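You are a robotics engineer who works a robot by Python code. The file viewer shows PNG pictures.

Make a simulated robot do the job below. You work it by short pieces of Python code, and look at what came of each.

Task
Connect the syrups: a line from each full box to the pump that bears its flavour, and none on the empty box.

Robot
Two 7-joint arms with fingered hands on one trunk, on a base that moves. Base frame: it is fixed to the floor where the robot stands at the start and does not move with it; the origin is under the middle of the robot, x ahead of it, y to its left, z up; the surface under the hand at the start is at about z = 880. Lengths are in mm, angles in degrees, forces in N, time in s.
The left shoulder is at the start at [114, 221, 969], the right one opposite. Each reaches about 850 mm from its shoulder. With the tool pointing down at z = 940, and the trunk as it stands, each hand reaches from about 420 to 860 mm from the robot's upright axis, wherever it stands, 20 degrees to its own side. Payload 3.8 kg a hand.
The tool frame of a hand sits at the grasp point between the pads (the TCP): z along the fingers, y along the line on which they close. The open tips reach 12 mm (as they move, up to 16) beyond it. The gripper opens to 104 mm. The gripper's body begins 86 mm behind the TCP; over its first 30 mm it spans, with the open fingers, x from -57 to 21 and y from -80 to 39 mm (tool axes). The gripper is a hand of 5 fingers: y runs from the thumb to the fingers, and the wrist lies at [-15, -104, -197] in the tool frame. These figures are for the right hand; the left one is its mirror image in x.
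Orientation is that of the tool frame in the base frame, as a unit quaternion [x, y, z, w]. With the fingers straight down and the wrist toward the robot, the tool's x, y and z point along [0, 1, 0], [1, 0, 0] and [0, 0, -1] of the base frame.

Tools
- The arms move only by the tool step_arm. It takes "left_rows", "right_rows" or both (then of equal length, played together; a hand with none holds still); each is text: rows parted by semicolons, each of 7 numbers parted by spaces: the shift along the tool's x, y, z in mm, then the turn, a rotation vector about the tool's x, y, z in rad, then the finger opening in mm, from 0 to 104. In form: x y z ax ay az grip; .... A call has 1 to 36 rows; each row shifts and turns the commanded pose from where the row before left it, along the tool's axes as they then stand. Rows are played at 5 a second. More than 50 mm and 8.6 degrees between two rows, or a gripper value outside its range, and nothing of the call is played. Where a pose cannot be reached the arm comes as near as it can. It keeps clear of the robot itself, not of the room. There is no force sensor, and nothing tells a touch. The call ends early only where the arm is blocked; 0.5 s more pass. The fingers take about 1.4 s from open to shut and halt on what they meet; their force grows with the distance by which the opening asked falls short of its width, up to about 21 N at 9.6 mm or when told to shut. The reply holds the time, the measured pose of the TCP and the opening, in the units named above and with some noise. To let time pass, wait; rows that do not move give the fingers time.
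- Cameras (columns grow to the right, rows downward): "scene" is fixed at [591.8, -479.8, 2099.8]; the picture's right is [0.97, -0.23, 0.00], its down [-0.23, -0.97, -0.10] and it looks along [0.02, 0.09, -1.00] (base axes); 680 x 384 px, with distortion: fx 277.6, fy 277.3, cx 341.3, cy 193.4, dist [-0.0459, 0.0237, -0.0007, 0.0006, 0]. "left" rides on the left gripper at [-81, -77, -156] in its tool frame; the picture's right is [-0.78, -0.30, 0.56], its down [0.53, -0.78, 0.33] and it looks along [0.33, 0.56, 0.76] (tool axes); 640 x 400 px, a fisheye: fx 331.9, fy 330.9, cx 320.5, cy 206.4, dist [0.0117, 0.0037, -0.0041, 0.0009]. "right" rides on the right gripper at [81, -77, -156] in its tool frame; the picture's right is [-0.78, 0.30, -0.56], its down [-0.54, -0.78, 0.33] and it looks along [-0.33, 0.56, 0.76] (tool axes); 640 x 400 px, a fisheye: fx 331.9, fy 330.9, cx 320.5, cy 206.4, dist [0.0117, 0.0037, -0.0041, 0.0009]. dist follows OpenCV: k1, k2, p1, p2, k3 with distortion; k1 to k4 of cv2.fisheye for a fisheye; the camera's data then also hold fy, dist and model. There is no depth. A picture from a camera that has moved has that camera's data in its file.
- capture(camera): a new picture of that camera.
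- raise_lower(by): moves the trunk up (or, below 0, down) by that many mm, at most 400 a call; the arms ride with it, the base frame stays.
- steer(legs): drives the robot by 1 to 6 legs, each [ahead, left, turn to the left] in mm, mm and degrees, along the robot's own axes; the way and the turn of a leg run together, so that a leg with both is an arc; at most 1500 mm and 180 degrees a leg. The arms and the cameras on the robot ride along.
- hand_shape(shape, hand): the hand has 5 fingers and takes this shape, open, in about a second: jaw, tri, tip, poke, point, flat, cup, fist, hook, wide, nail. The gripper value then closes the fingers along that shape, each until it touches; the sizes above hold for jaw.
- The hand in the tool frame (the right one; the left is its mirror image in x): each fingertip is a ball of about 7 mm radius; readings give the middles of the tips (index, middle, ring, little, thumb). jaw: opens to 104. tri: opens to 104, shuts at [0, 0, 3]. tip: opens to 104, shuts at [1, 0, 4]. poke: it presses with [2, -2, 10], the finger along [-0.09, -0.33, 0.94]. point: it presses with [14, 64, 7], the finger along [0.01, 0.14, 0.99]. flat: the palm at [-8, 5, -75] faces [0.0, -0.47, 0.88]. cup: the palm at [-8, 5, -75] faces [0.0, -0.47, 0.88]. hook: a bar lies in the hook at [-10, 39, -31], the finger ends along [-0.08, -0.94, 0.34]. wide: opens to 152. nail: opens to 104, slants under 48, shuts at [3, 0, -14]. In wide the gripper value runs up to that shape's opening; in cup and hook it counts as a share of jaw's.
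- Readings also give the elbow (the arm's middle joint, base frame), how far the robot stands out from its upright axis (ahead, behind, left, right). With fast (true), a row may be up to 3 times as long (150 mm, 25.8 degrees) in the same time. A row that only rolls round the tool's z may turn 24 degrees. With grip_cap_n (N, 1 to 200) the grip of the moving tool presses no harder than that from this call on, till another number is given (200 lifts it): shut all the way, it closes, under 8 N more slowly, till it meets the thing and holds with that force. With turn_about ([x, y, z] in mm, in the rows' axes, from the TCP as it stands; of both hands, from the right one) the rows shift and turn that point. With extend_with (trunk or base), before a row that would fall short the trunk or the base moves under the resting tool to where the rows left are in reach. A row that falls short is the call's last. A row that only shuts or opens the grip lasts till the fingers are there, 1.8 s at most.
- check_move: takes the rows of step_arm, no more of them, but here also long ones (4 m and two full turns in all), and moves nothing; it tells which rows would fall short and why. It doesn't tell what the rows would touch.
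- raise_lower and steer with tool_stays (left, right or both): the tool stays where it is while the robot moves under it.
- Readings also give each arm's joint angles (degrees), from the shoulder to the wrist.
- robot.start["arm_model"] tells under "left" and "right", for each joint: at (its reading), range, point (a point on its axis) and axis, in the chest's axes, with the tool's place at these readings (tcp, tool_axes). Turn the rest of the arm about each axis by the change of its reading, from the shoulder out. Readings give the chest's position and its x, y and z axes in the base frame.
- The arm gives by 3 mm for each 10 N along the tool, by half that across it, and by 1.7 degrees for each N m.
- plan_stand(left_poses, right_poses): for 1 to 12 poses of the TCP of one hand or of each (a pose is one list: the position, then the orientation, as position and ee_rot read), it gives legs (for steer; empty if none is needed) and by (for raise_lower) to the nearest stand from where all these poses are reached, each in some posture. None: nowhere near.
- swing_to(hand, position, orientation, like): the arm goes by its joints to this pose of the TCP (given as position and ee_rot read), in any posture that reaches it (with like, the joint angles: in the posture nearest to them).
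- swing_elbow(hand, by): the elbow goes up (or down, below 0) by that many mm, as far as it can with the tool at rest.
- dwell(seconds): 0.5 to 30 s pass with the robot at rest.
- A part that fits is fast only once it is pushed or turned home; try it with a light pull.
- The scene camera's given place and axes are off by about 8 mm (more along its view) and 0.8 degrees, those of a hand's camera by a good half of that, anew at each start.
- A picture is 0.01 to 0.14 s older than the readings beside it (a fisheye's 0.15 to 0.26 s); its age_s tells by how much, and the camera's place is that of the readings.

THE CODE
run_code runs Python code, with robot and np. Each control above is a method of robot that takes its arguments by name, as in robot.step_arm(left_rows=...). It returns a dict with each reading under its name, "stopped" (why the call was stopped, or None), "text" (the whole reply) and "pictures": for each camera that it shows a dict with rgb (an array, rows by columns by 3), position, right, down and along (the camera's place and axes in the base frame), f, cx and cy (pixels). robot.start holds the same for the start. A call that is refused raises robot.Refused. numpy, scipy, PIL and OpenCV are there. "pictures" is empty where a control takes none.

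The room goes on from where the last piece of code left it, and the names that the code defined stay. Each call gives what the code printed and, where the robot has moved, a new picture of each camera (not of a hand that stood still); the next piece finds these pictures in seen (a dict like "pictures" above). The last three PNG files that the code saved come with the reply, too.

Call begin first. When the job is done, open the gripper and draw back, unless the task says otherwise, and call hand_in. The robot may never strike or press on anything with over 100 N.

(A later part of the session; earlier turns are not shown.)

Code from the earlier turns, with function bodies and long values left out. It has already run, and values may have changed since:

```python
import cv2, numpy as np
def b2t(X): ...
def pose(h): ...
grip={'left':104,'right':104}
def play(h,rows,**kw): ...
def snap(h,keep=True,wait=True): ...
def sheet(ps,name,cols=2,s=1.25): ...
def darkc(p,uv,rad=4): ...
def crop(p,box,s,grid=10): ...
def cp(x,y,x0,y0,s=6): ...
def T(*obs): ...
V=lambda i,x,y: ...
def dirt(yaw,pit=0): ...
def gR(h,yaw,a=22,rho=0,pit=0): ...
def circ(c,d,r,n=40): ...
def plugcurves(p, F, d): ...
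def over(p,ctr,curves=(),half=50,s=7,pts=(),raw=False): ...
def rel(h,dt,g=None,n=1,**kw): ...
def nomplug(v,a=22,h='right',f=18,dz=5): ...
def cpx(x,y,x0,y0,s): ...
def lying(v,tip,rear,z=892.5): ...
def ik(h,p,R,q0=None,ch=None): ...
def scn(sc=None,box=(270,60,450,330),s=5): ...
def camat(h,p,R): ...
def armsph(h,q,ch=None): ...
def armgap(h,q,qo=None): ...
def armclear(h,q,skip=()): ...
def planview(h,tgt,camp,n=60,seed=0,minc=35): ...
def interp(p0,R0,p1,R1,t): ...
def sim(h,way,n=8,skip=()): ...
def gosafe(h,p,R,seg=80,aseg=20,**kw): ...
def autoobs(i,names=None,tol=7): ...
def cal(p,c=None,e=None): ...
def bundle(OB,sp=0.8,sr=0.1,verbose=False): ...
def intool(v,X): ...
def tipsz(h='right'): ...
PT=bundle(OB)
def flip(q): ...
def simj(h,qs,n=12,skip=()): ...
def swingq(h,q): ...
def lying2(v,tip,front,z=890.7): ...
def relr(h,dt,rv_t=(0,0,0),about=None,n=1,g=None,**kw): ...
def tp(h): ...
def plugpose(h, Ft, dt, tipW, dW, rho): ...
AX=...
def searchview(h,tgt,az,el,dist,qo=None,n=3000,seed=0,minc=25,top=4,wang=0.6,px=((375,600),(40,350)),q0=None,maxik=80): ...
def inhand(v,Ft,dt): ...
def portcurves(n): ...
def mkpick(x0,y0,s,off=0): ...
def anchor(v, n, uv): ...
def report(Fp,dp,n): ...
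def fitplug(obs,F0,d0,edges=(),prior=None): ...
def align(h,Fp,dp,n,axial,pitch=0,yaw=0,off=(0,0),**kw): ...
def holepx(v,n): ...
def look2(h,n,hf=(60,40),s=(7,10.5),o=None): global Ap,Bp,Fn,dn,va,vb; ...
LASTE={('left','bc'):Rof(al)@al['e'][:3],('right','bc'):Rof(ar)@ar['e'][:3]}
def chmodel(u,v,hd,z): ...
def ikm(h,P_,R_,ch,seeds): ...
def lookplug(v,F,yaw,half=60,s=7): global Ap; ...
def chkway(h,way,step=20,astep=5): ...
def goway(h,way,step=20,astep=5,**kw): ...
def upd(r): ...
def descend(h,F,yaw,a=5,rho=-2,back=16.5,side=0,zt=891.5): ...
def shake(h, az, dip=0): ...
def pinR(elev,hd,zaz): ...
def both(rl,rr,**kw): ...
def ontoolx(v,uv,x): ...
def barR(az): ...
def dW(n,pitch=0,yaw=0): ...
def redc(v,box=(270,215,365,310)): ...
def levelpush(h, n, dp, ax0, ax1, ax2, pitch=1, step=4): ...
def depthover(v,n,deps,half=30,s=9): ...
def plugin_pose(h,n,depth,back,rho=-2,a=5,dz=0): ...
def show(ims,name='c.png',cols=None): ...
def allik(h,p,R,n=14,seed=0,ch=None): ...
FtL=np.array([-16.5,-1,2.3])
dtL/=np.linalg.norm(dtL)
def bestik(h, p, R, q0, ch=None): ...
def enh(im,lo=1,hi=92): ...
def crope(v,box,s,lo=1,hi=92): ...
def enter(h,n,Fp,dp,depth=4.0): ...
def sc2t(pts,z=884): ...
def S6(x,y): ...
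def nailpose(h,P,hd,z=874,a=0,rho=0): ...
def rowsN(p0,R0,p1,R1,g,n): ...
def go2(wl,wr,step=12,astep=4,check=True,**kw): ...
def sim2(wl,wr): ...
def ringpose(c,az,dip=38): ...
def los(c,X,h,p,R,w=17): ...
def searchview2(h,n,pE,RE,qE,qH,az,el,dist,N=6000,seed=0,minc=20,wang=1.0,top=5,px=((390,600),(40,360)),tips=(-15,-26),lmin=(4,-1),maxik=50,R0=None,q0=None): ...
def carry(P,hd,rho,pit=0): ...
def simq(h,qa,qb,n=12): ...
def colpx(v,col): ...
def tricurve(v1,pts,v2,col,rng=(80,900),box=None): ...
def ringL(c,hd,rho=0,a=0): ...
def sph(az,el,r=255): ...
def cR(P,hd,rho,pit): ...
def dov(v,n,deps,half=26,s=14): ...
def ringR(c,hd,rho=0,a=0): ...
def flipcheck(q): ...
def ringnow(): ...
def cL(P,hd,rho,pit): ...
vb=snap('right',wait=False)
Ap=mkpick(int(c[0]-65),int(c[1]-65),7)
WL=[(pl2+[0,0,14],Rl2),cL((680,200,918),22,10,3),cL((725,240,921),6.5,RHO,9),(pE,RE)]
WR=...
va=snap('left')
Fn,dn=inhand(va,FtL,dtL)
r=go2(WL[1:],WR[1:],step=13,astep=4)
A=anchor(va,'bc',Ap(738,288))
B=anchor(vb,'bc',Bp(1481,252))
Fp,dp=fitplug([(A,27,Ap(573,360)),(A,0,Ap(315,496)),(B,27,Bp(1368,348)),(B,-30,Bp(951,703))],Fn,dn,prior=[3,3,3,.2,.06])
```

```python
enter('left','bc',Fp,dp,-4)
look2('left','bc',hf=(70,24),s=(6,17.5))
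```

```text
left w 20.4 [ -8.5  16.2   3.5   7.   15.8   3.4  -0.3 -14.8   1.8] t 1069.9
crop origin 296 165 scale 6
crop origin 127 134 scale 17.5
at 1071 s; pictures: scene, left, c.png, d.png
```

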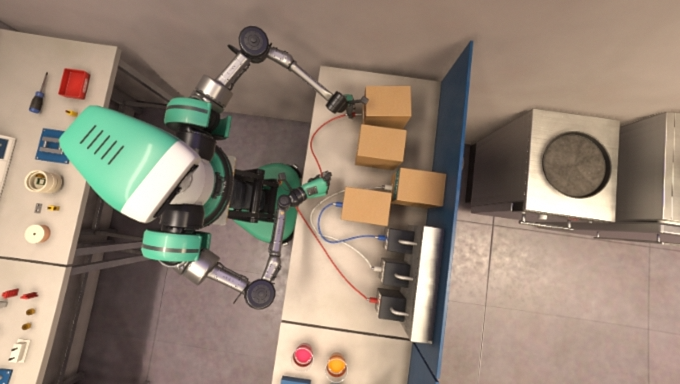

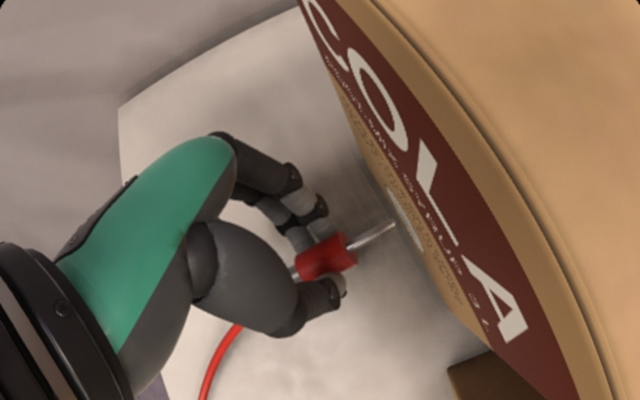

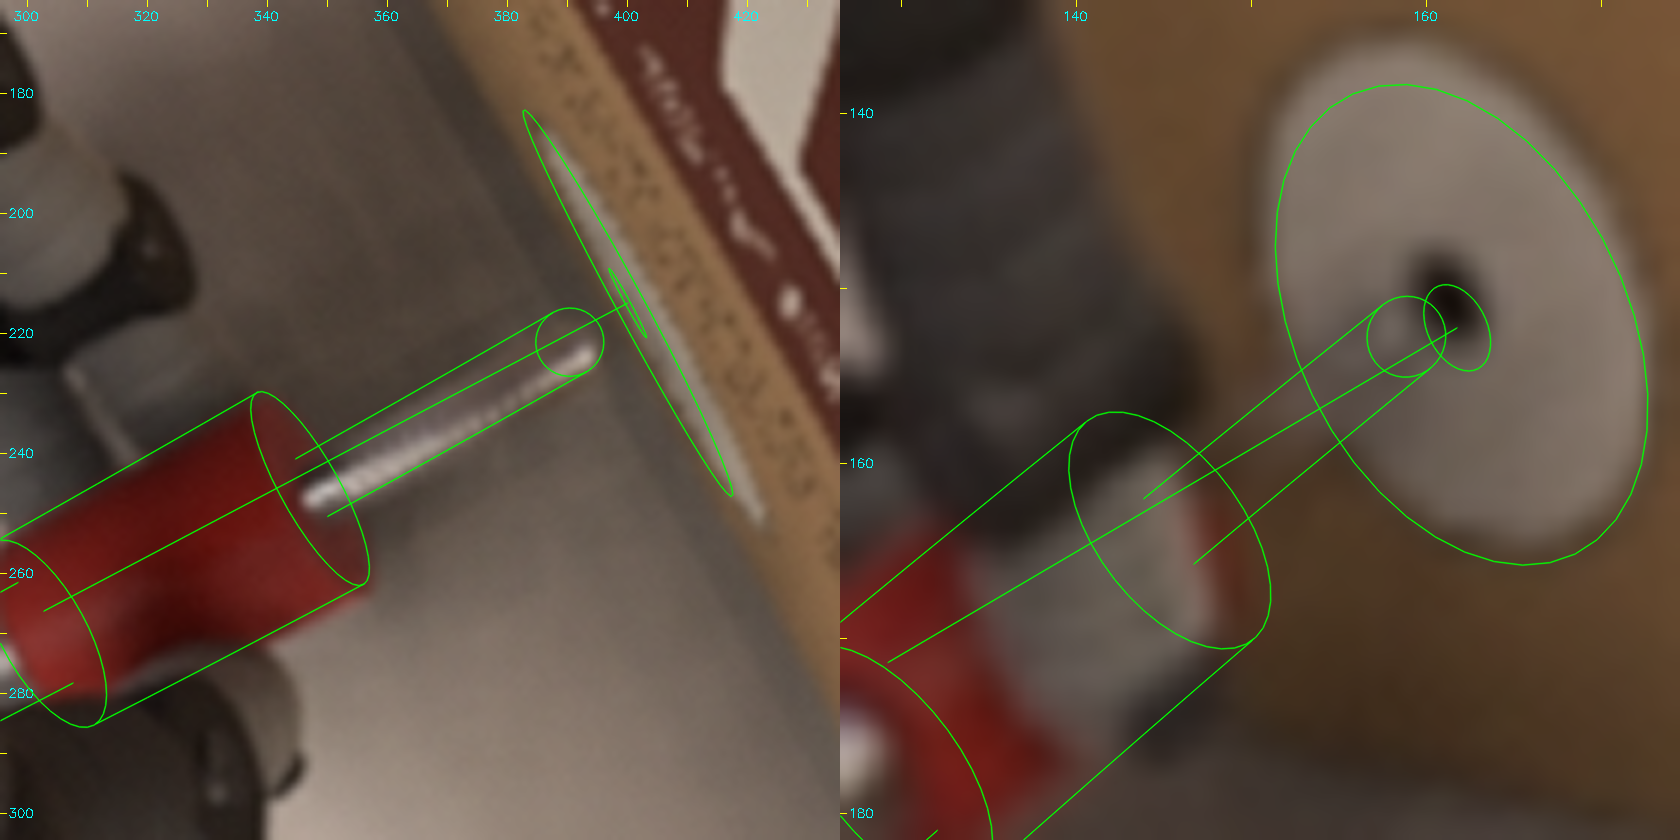

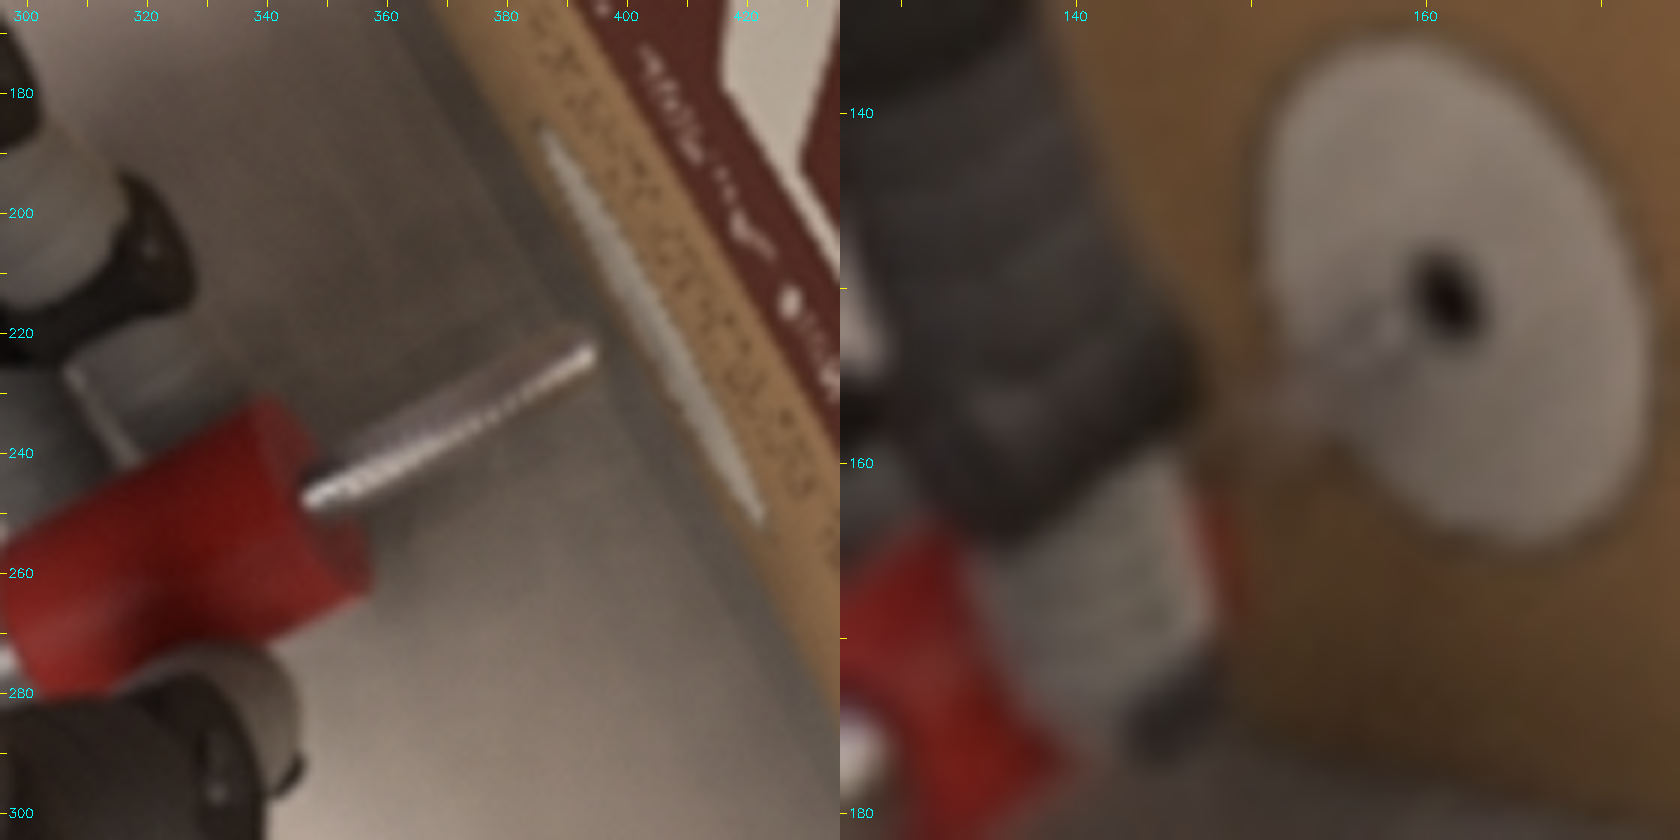

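```python
A=anchor(va,'bc',Ap(652,326)); B=anchor(vb,'bc',Bp(1448,298))
Fp,dp=fitplug([(A,27,Ap(573,351)),(A,0,Ap(316,493)),(B,27,Bp(1378,338))],Fn,dn,prior=[3,3,3,.2,.03])
report(Fp,dp,'bc')
enter('left','bc',Fp,dp,4)
look2('left','bc',hf=(70,24),s=(6,17.5))
```

```text
left anchor shift [-1.27  2.74  0.32]
right anchor shift [-0.25 -0.88 -2.14]
res px [ 0.   0.1  0.1 -0.  -0.4 -0.1]
tip (axial,left,up) [-4.27  1.42 -0.02] yaw -0.3 pitch 8.1 front [-33.97   1.6   -4.26]
left w 20.7 [ -8.5  16.2   3.5   8.7  16.1   3.    0.2 -14.3   2.7] t 1073.9
crop origin 296 166 scale 6
crop origin 133 132 scale 17.5
at 1075 s; pictures: scene, left, c.png, d.png
```

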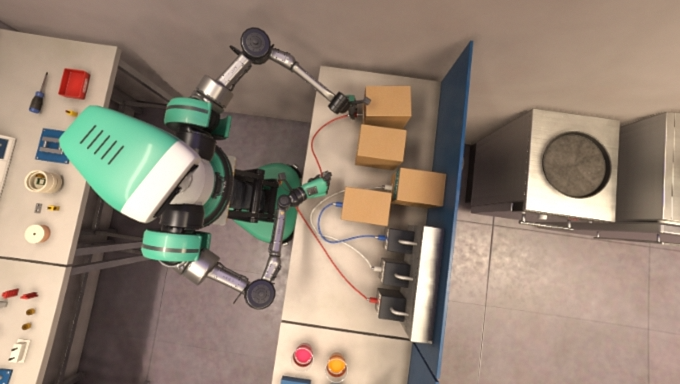

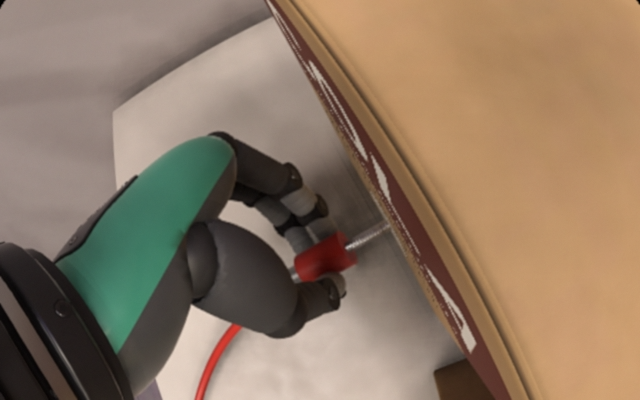

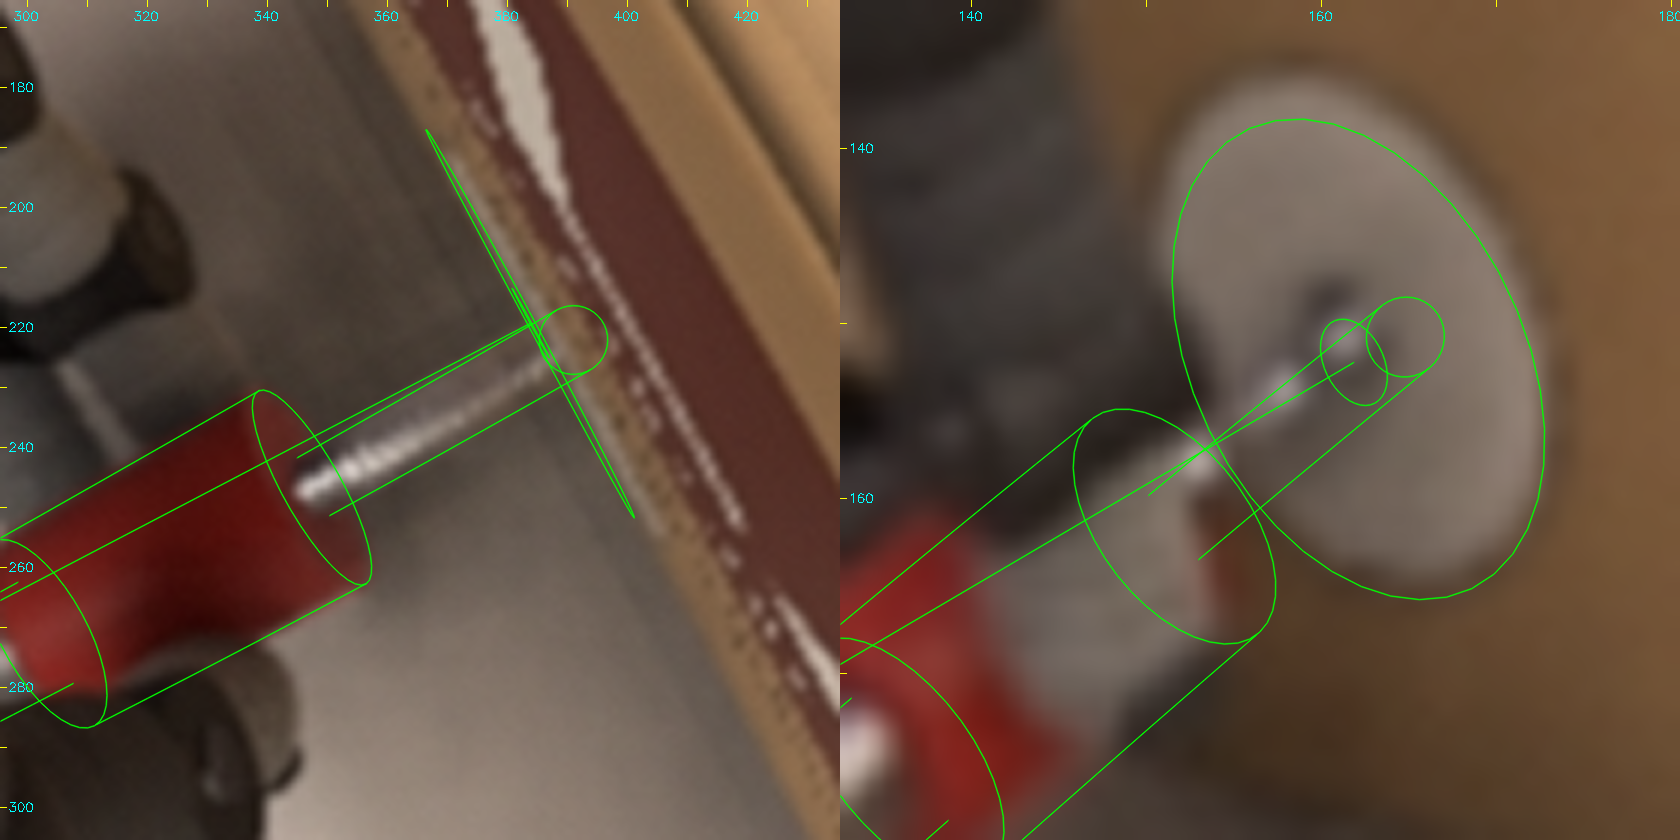

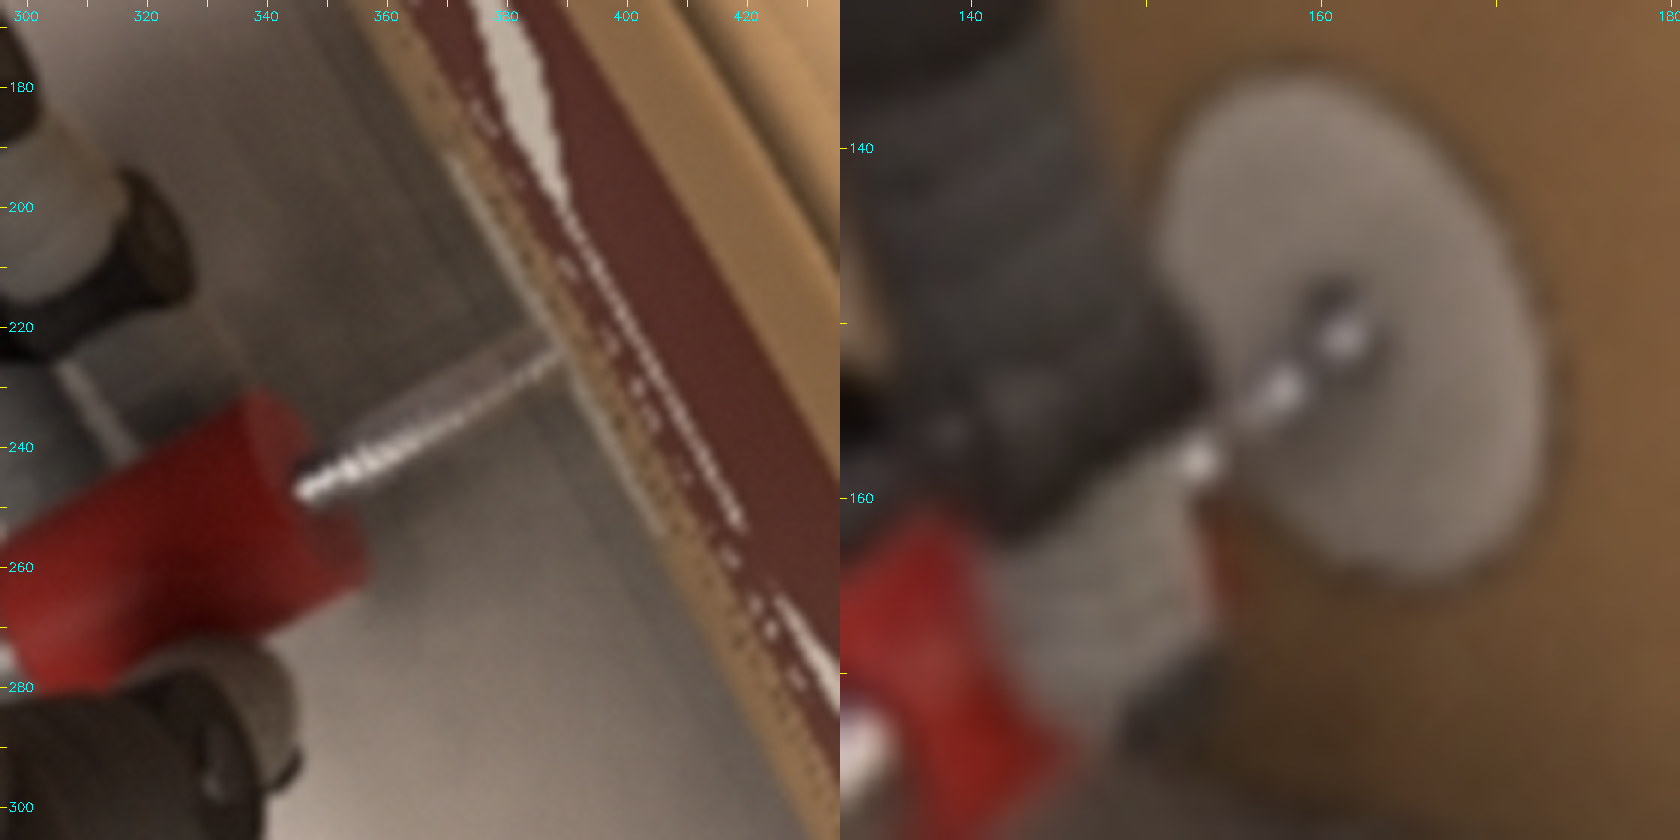

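```python
dp2=dW('bc',8.8,-0.6) if False else dp
levelpush('left','bc',dp2,3.5,7,21,pitch=0.8)
v0=snap('right'); bx=(110,125,190,205)
ax=b2t(AX['bc'])
rel('left',4*ax,grip_cap_n=14); rel('left',4*ax); v1=snap('right')
show([crop(v,bx,11) for v in (v0,v1)],'c.png'); tp('left')
```

```text
err [-3.48  1.55 -0.76]
left w 19.0 [ -9.   16.8   4.6   8.7  16.1   3.    2.9 -14.8   2.4] t 1078.7
left at(t) [740.42 241.27 926.6 ] moved [ 2.89 -0.28  1.6 ] w 18.8
left at(t) [743.15 241.67 926.  ] moved [ 2.74  0.41 -0.6 ] w 18.6
left w 18.6 [ -9.2  14.3   3.2   8.9  15.4   2.3   1.4 -14.9   2.8] t 1081.3
at 1081 s; pictures: scene, left, c.png
```

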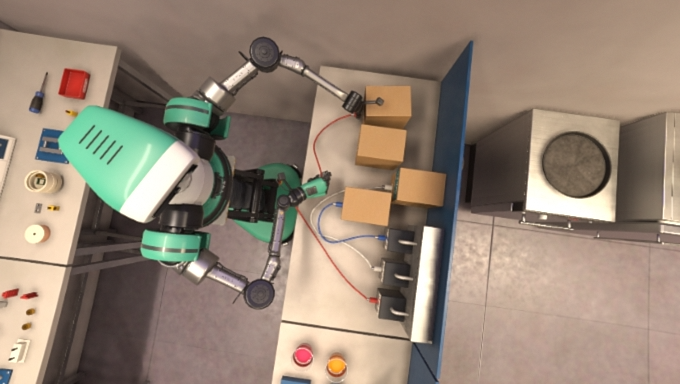

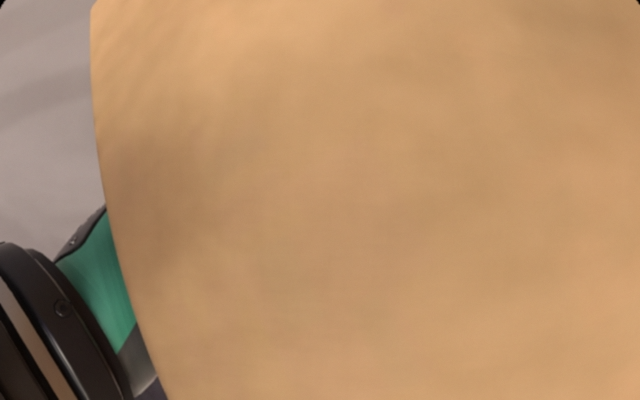

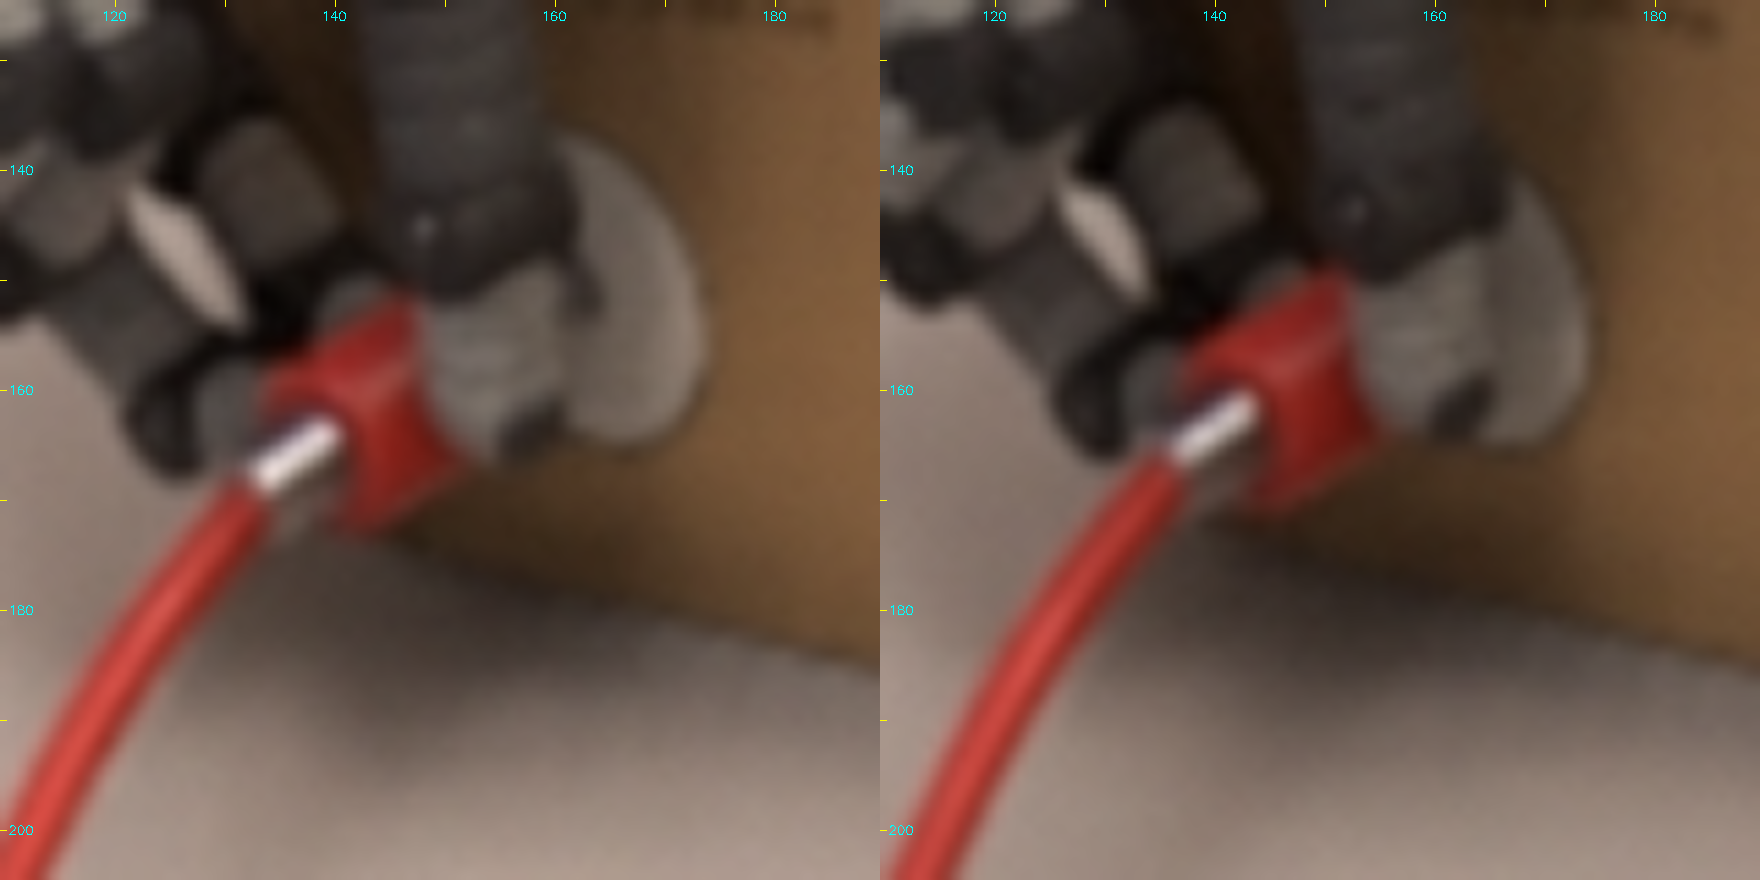

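```python
rel('left',-4.5*ax)
play('left',[[0,0,0,0,0,0,27]]); rel('left',-8*ax,n=2)
play('left',[[0,0,0,0,0,0,0]],grip_cap_n=20); tp('left'); print(b2t(pose('left')[0]))
vs=[snap('right')]
for d in (5,4,3):
    rel('left',d*ax); vs.append(snap('right'))
for v in vs: v['e']=B['e']
show([over(v,PT['bc']-20*AX['bc'],plugcurves(cal(v),PT['bc'],AX['bc'])+portcurves('bc'),half=30,s=12) for v in vs],'c.png',2); tp('left')
```

```text
left at(t) [741.74 241.45 924.8 ] moved [-1.64 -0.2  -1.2 ] w 17.5
left at(t) [735.05 241.03 927.  ] moved [-8.25 -0.27  1.  ] w 27.0
left w 17.0 [ -8.9  15.    4.4   8.7  15.    2.6   0.  -15.3   2. ] t 1087.7
[735.21 240.87 926.7 ]
left at(t) [736.68 241.23 925.3 ] moved [ 1.53  0.48 -1.5 ] w 15.2
left at(t) [737.95 241.82 924.2 ] moved [ 1.31  0.5  -0.9 ] w 15.0
left at(t) [742.63 241.37 924.9 ] moved [ 4.58 -0.49  0.8 ] w 15.1
crop origin 120 125 scale 12
crop origin 122 124 scale 12
crop origin 121 125 scale 12
crop origin 121 125 scale 12
left w 15.1 [ -8.9  15.    4.4   7.9  15.1   3.    1.  -14.6   2.3] t 1091.8
at 1092 s; pictures: scene, left, c.png
```

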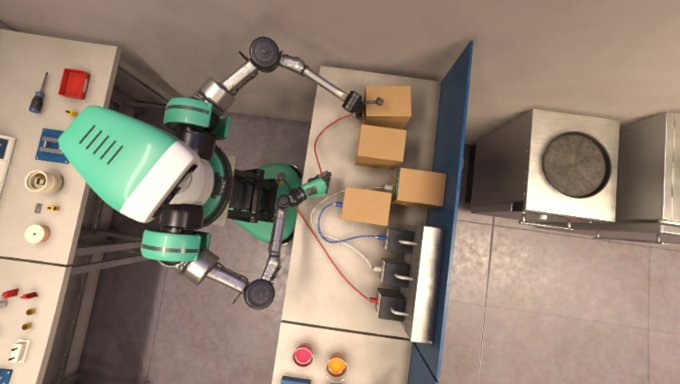

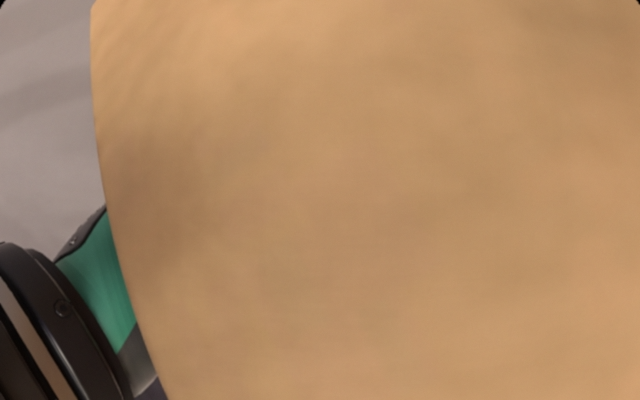

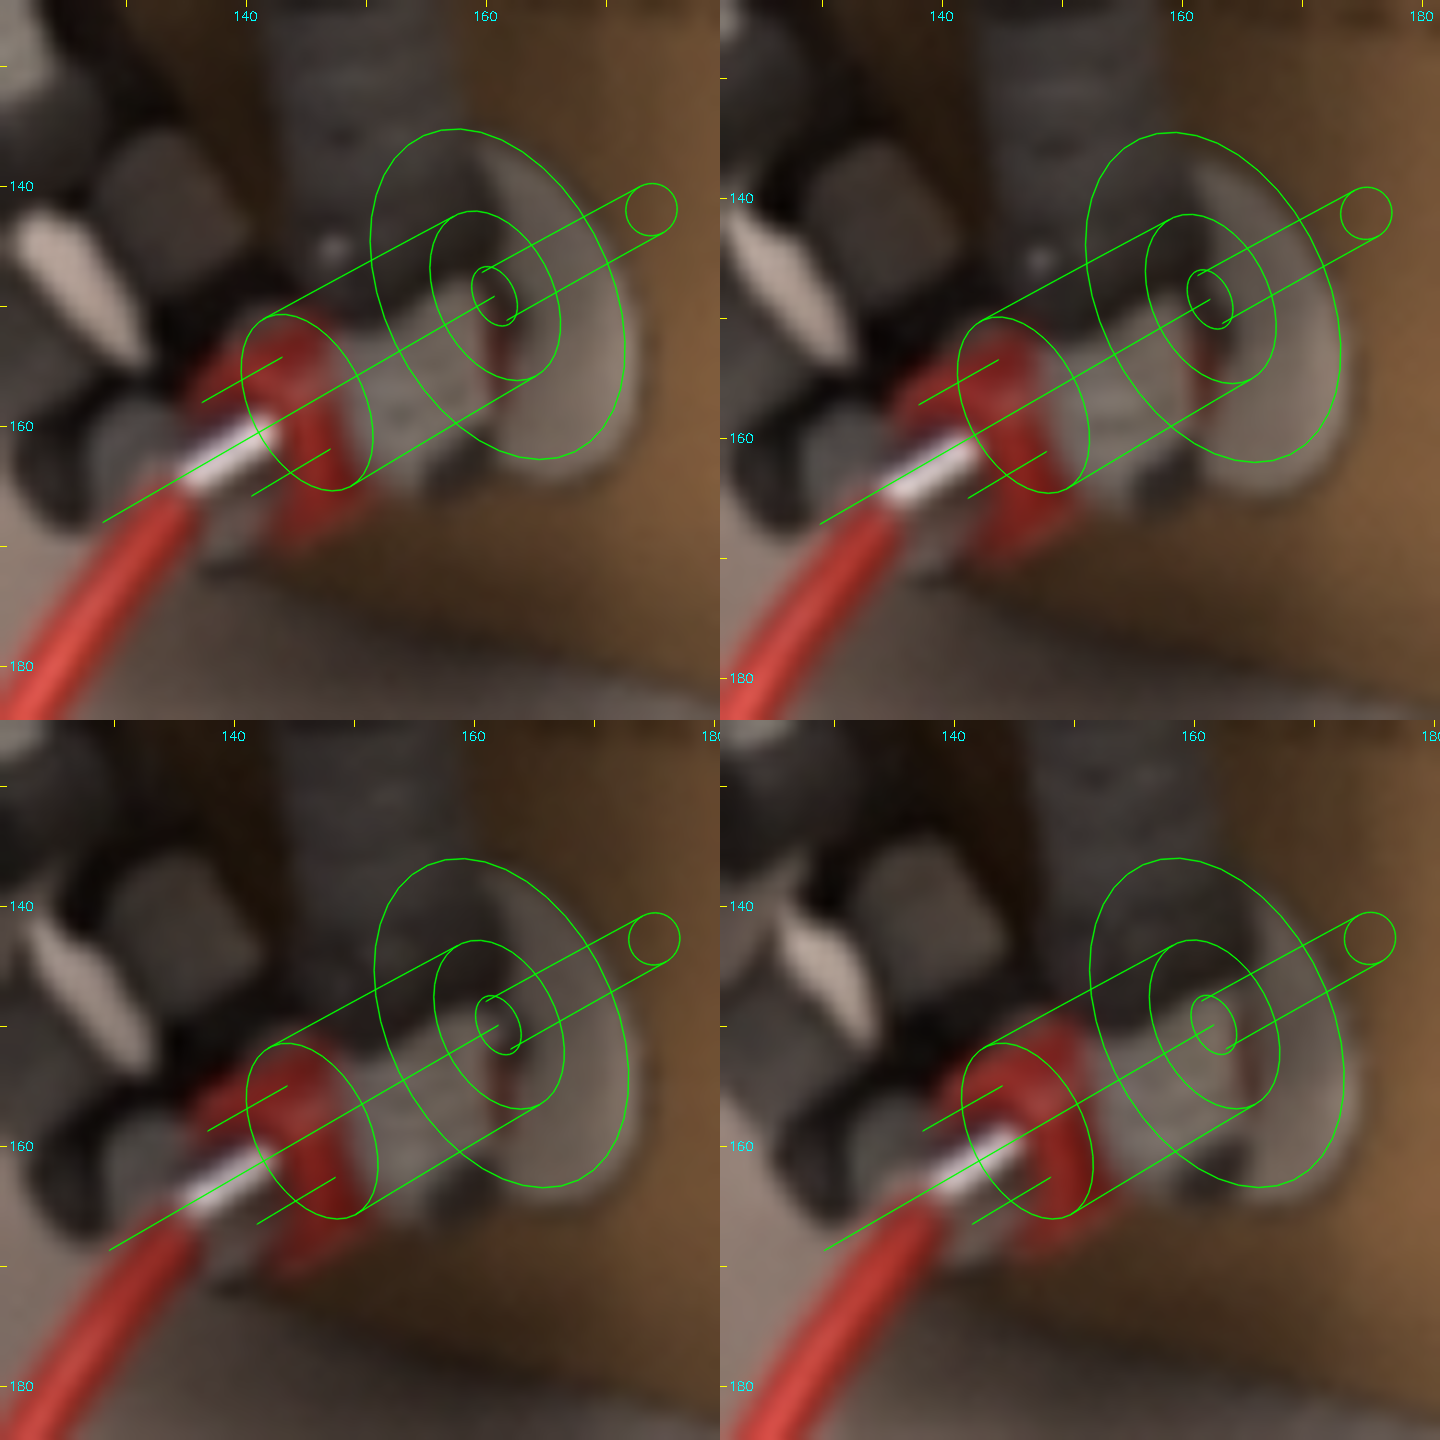

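```python
vs=[]
for d in (3,3):
    rel('left',d*ax); vs.append(snap('right'))
for v in vs: v['e']=B['e']
show([over(v,PT['bc']-20*AX['bc'],plugcurves(cal(v),PT['bc'],AX['bc'])+portcurves('bc'),half=30,s=12) for v in vs],'c.png',2); tp('left')
```

```text
left at(t) [745.1  242.74 924.7 ] moved [ 2.28  1.31 -0.3 ] w 15.8
left at(t) [747.88 242.74 924.5 ] moved [ 2.53  0.11 -0.2 ] w 15.9
crop origin 121 126 scale 12
crop origin 121 126 scale 12
left w 15.9 [ -7.8  14.7   3.6   9.2  13.7   3.7   1.  -14.6   2.3] t 1093.8
at 1094 s; pictures: scene, left, c.png
```

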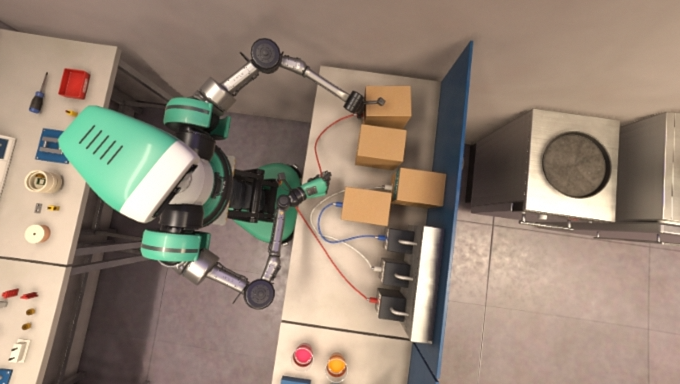

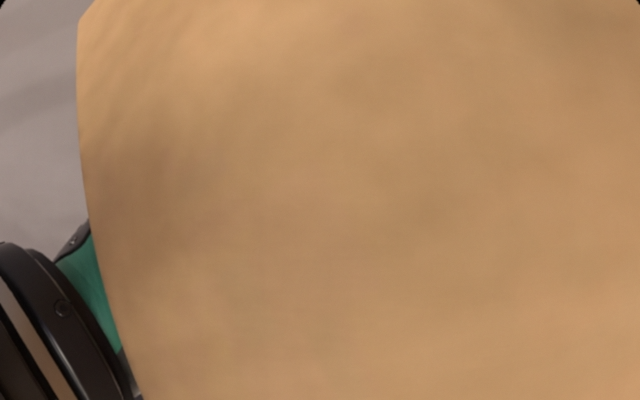

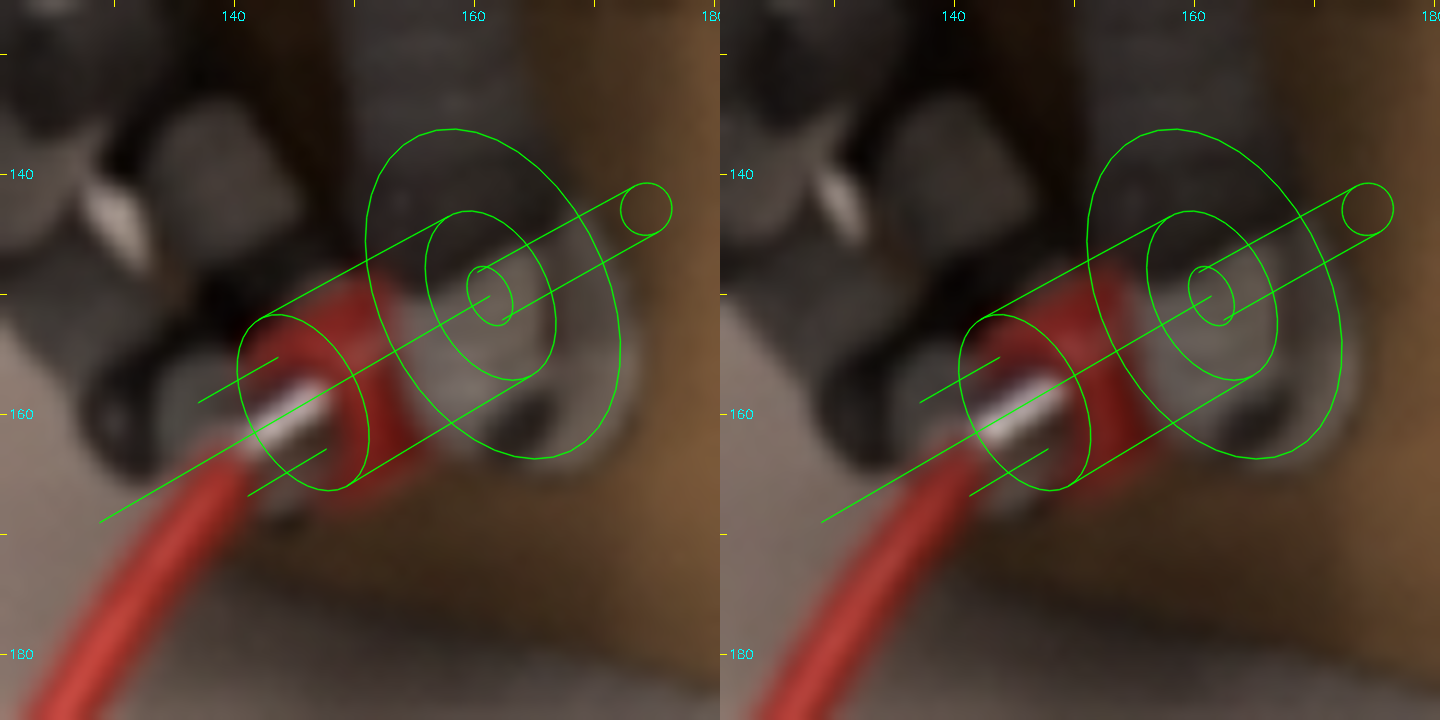

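```python
print(tp('left'), tp('right'), grip)
print(AX['bc'], PT['bc'], ax)
import inspect
vl=snap('left'); vr=snap('right')
show([vl['rgb'],vr['rgb']],'c.png',1)
```

```text
left w 15.9 [ -7.8  14.7   3.6   9.2  13.7   3.7   1.  -14.6   2.3] t 1093.8
right w 0.0 [  5.9  -0.7 -15.5  -9.2  -1.9 -59.   -2.5  -2.8 -16.5] t 1093.8
None None {'left': 0, 'right': 0}
[ 0.97 -0.25  0.  ] [800.53 -44.7  924.44] [0.99 0.11 0.  ]
at 1095 s; pictures: scene, c.png
```

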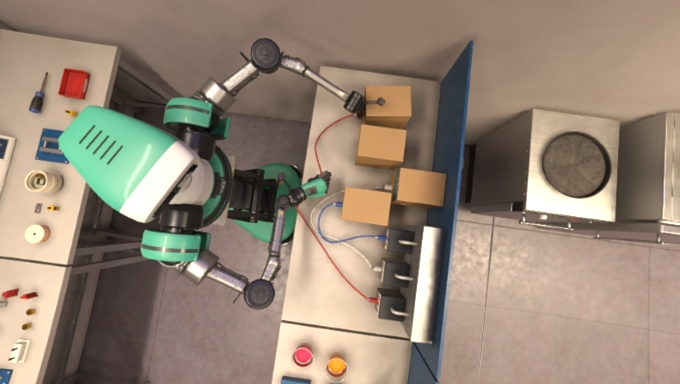

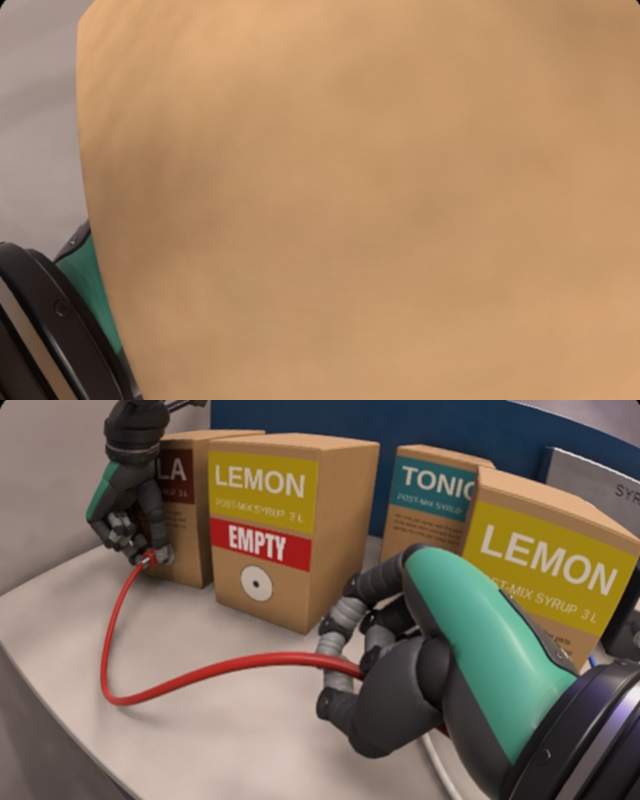

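```python
def P(h): 
    p,R=pose(h); return np.round(b2t(p),1)
print(P('left'))
A=snap('right'); Al=snap('left')
r=rel('left',2.5*ax); print(r.get('stopped') if isinstance(r,dict) else r); print(P('left'))
Bq=snap('right'); Bl=snap('left')
show([crop(A,(120,120,220,200),6),crop(Bq,(120,120,220,200),6),Al['rgb'],Bl['rgb']],'c.png',2)
```

```text
[747.8 242.7 924.5]
left at(t) [749.51 241.86 925.4 ] moved [ 1.94 -0.86  0.9 ] w 15.9
None
[749.5 241.9 925.4]
at 1097 s; pictures: scene, c.png
```

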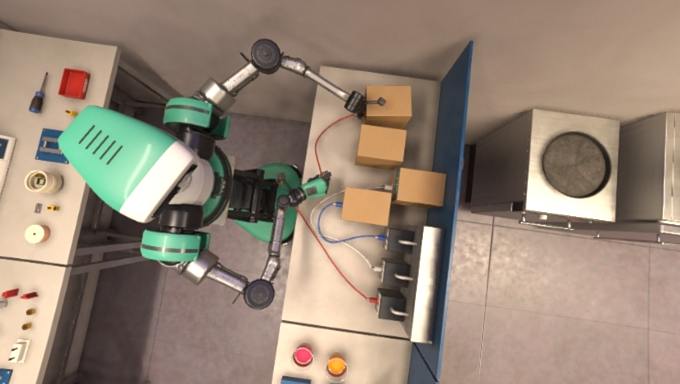

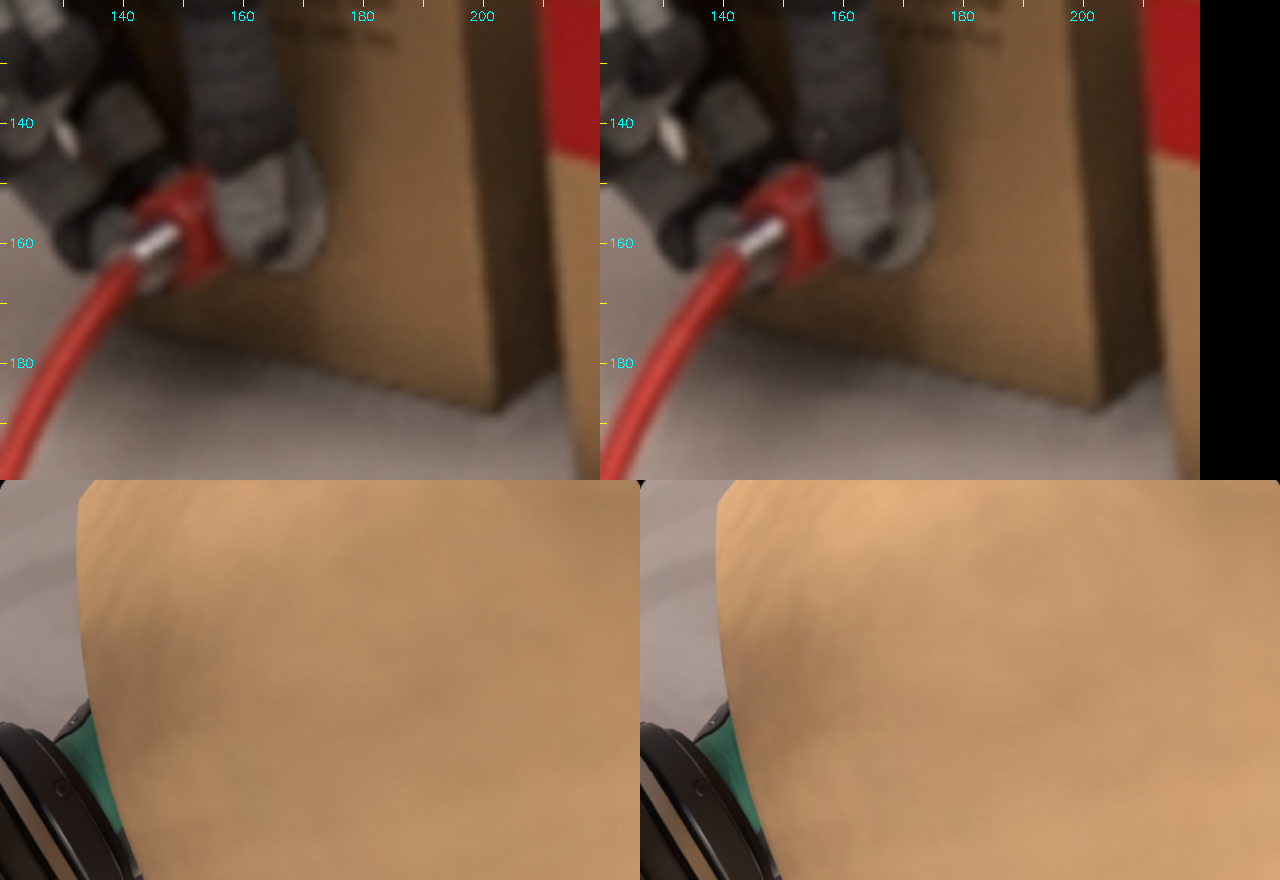

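```python
r=rel('left',-13*ax,n=3); print(P('left'))
C=snap('right')
r=rel('left',7*ax,n=2); print(P('left'))
D=snap('right')
show([crop(Bq,(120,120,220,200),6),crop(C,(120,120,220,200),6),crop(D,(120,120,220,200),6)],'c.png',2)
```

```text
left at(t) [746.84 241.27 925.9 ] moved [-2.66 -0.59  0.5 ] w 15.9
[746.8 241.3 925.9]
left at(t) [747.43 240.85 925.1 ] moved [ 1.28 -0.26  0.9 ] w 15.7
[747.4 240.9 925.1]
at 1100 s; pictures: scene, c.png
```

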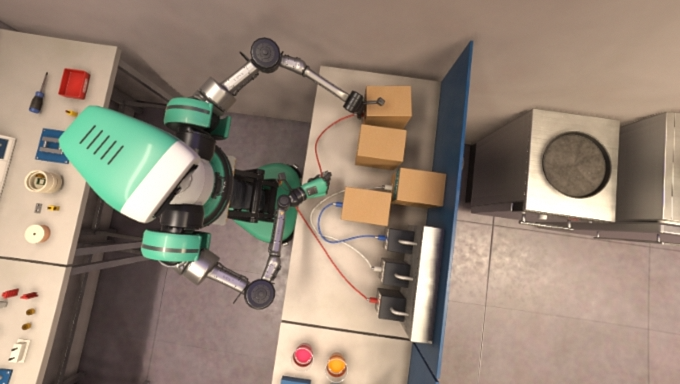

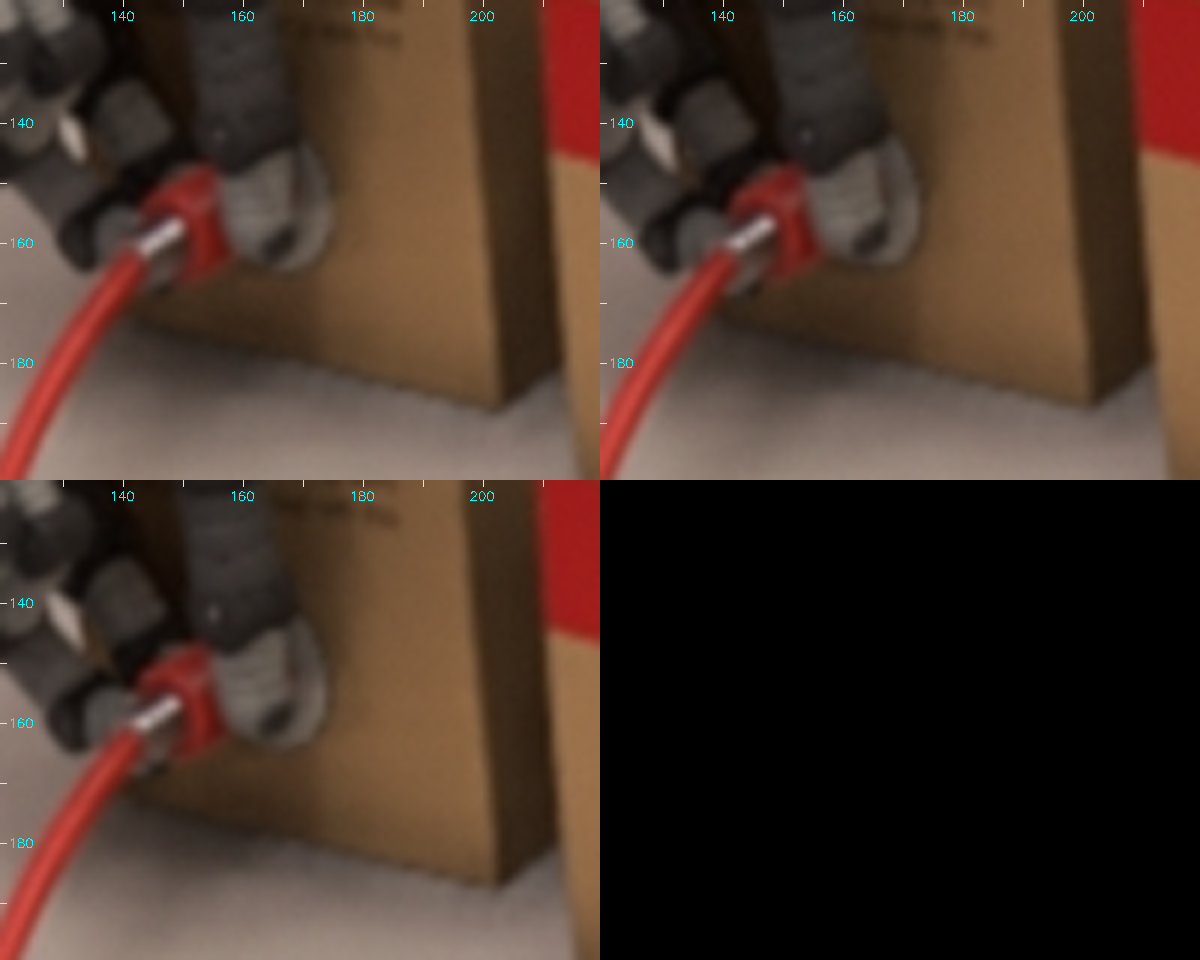

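```python
r=rel('left',-2*ax); print(P('left'))
r=play('left',[[0,0,0,0,0,0,34]]); tp('left')
p,R=pose('left')
w=[(p-12*AX['bc']+R@np.array([0,0,-14.]),R),(p-45*AX['bc']+np.array([0,0,45.]),R)]
print(sim('left',w))
D=snap('right')
show([crop(D,(100,100,220,200),6)],'c.png',1)
```

```text
left at(t) [747.39 240.95 924.9 ] moved [-0.17  0.15 -0.2 ] w 15.7
[747.4 240.9 924.9]
left w 33.7 [ -9.1  24.3   4.4   9.1  23.7   3.8  -0.3 -24.7   3. ] t 1101.7
to [733.73 244.46 939.03] ikerr 0.0 gap 219 (np.float64(-1.9), 'cola') elbow vmax 288 q [ 104.   57. -118.   82. -100.   78.  -55.]
to [702.84 236.56 970.8 ] ikerr 0.0 gap 222 (np.float64(14.0), 'cola') elbow vmax 307 q [ 110.   63. -118.   92. -102.   83.  -52.]
None
at 1102 s; pictures: scene, left, c.png
```

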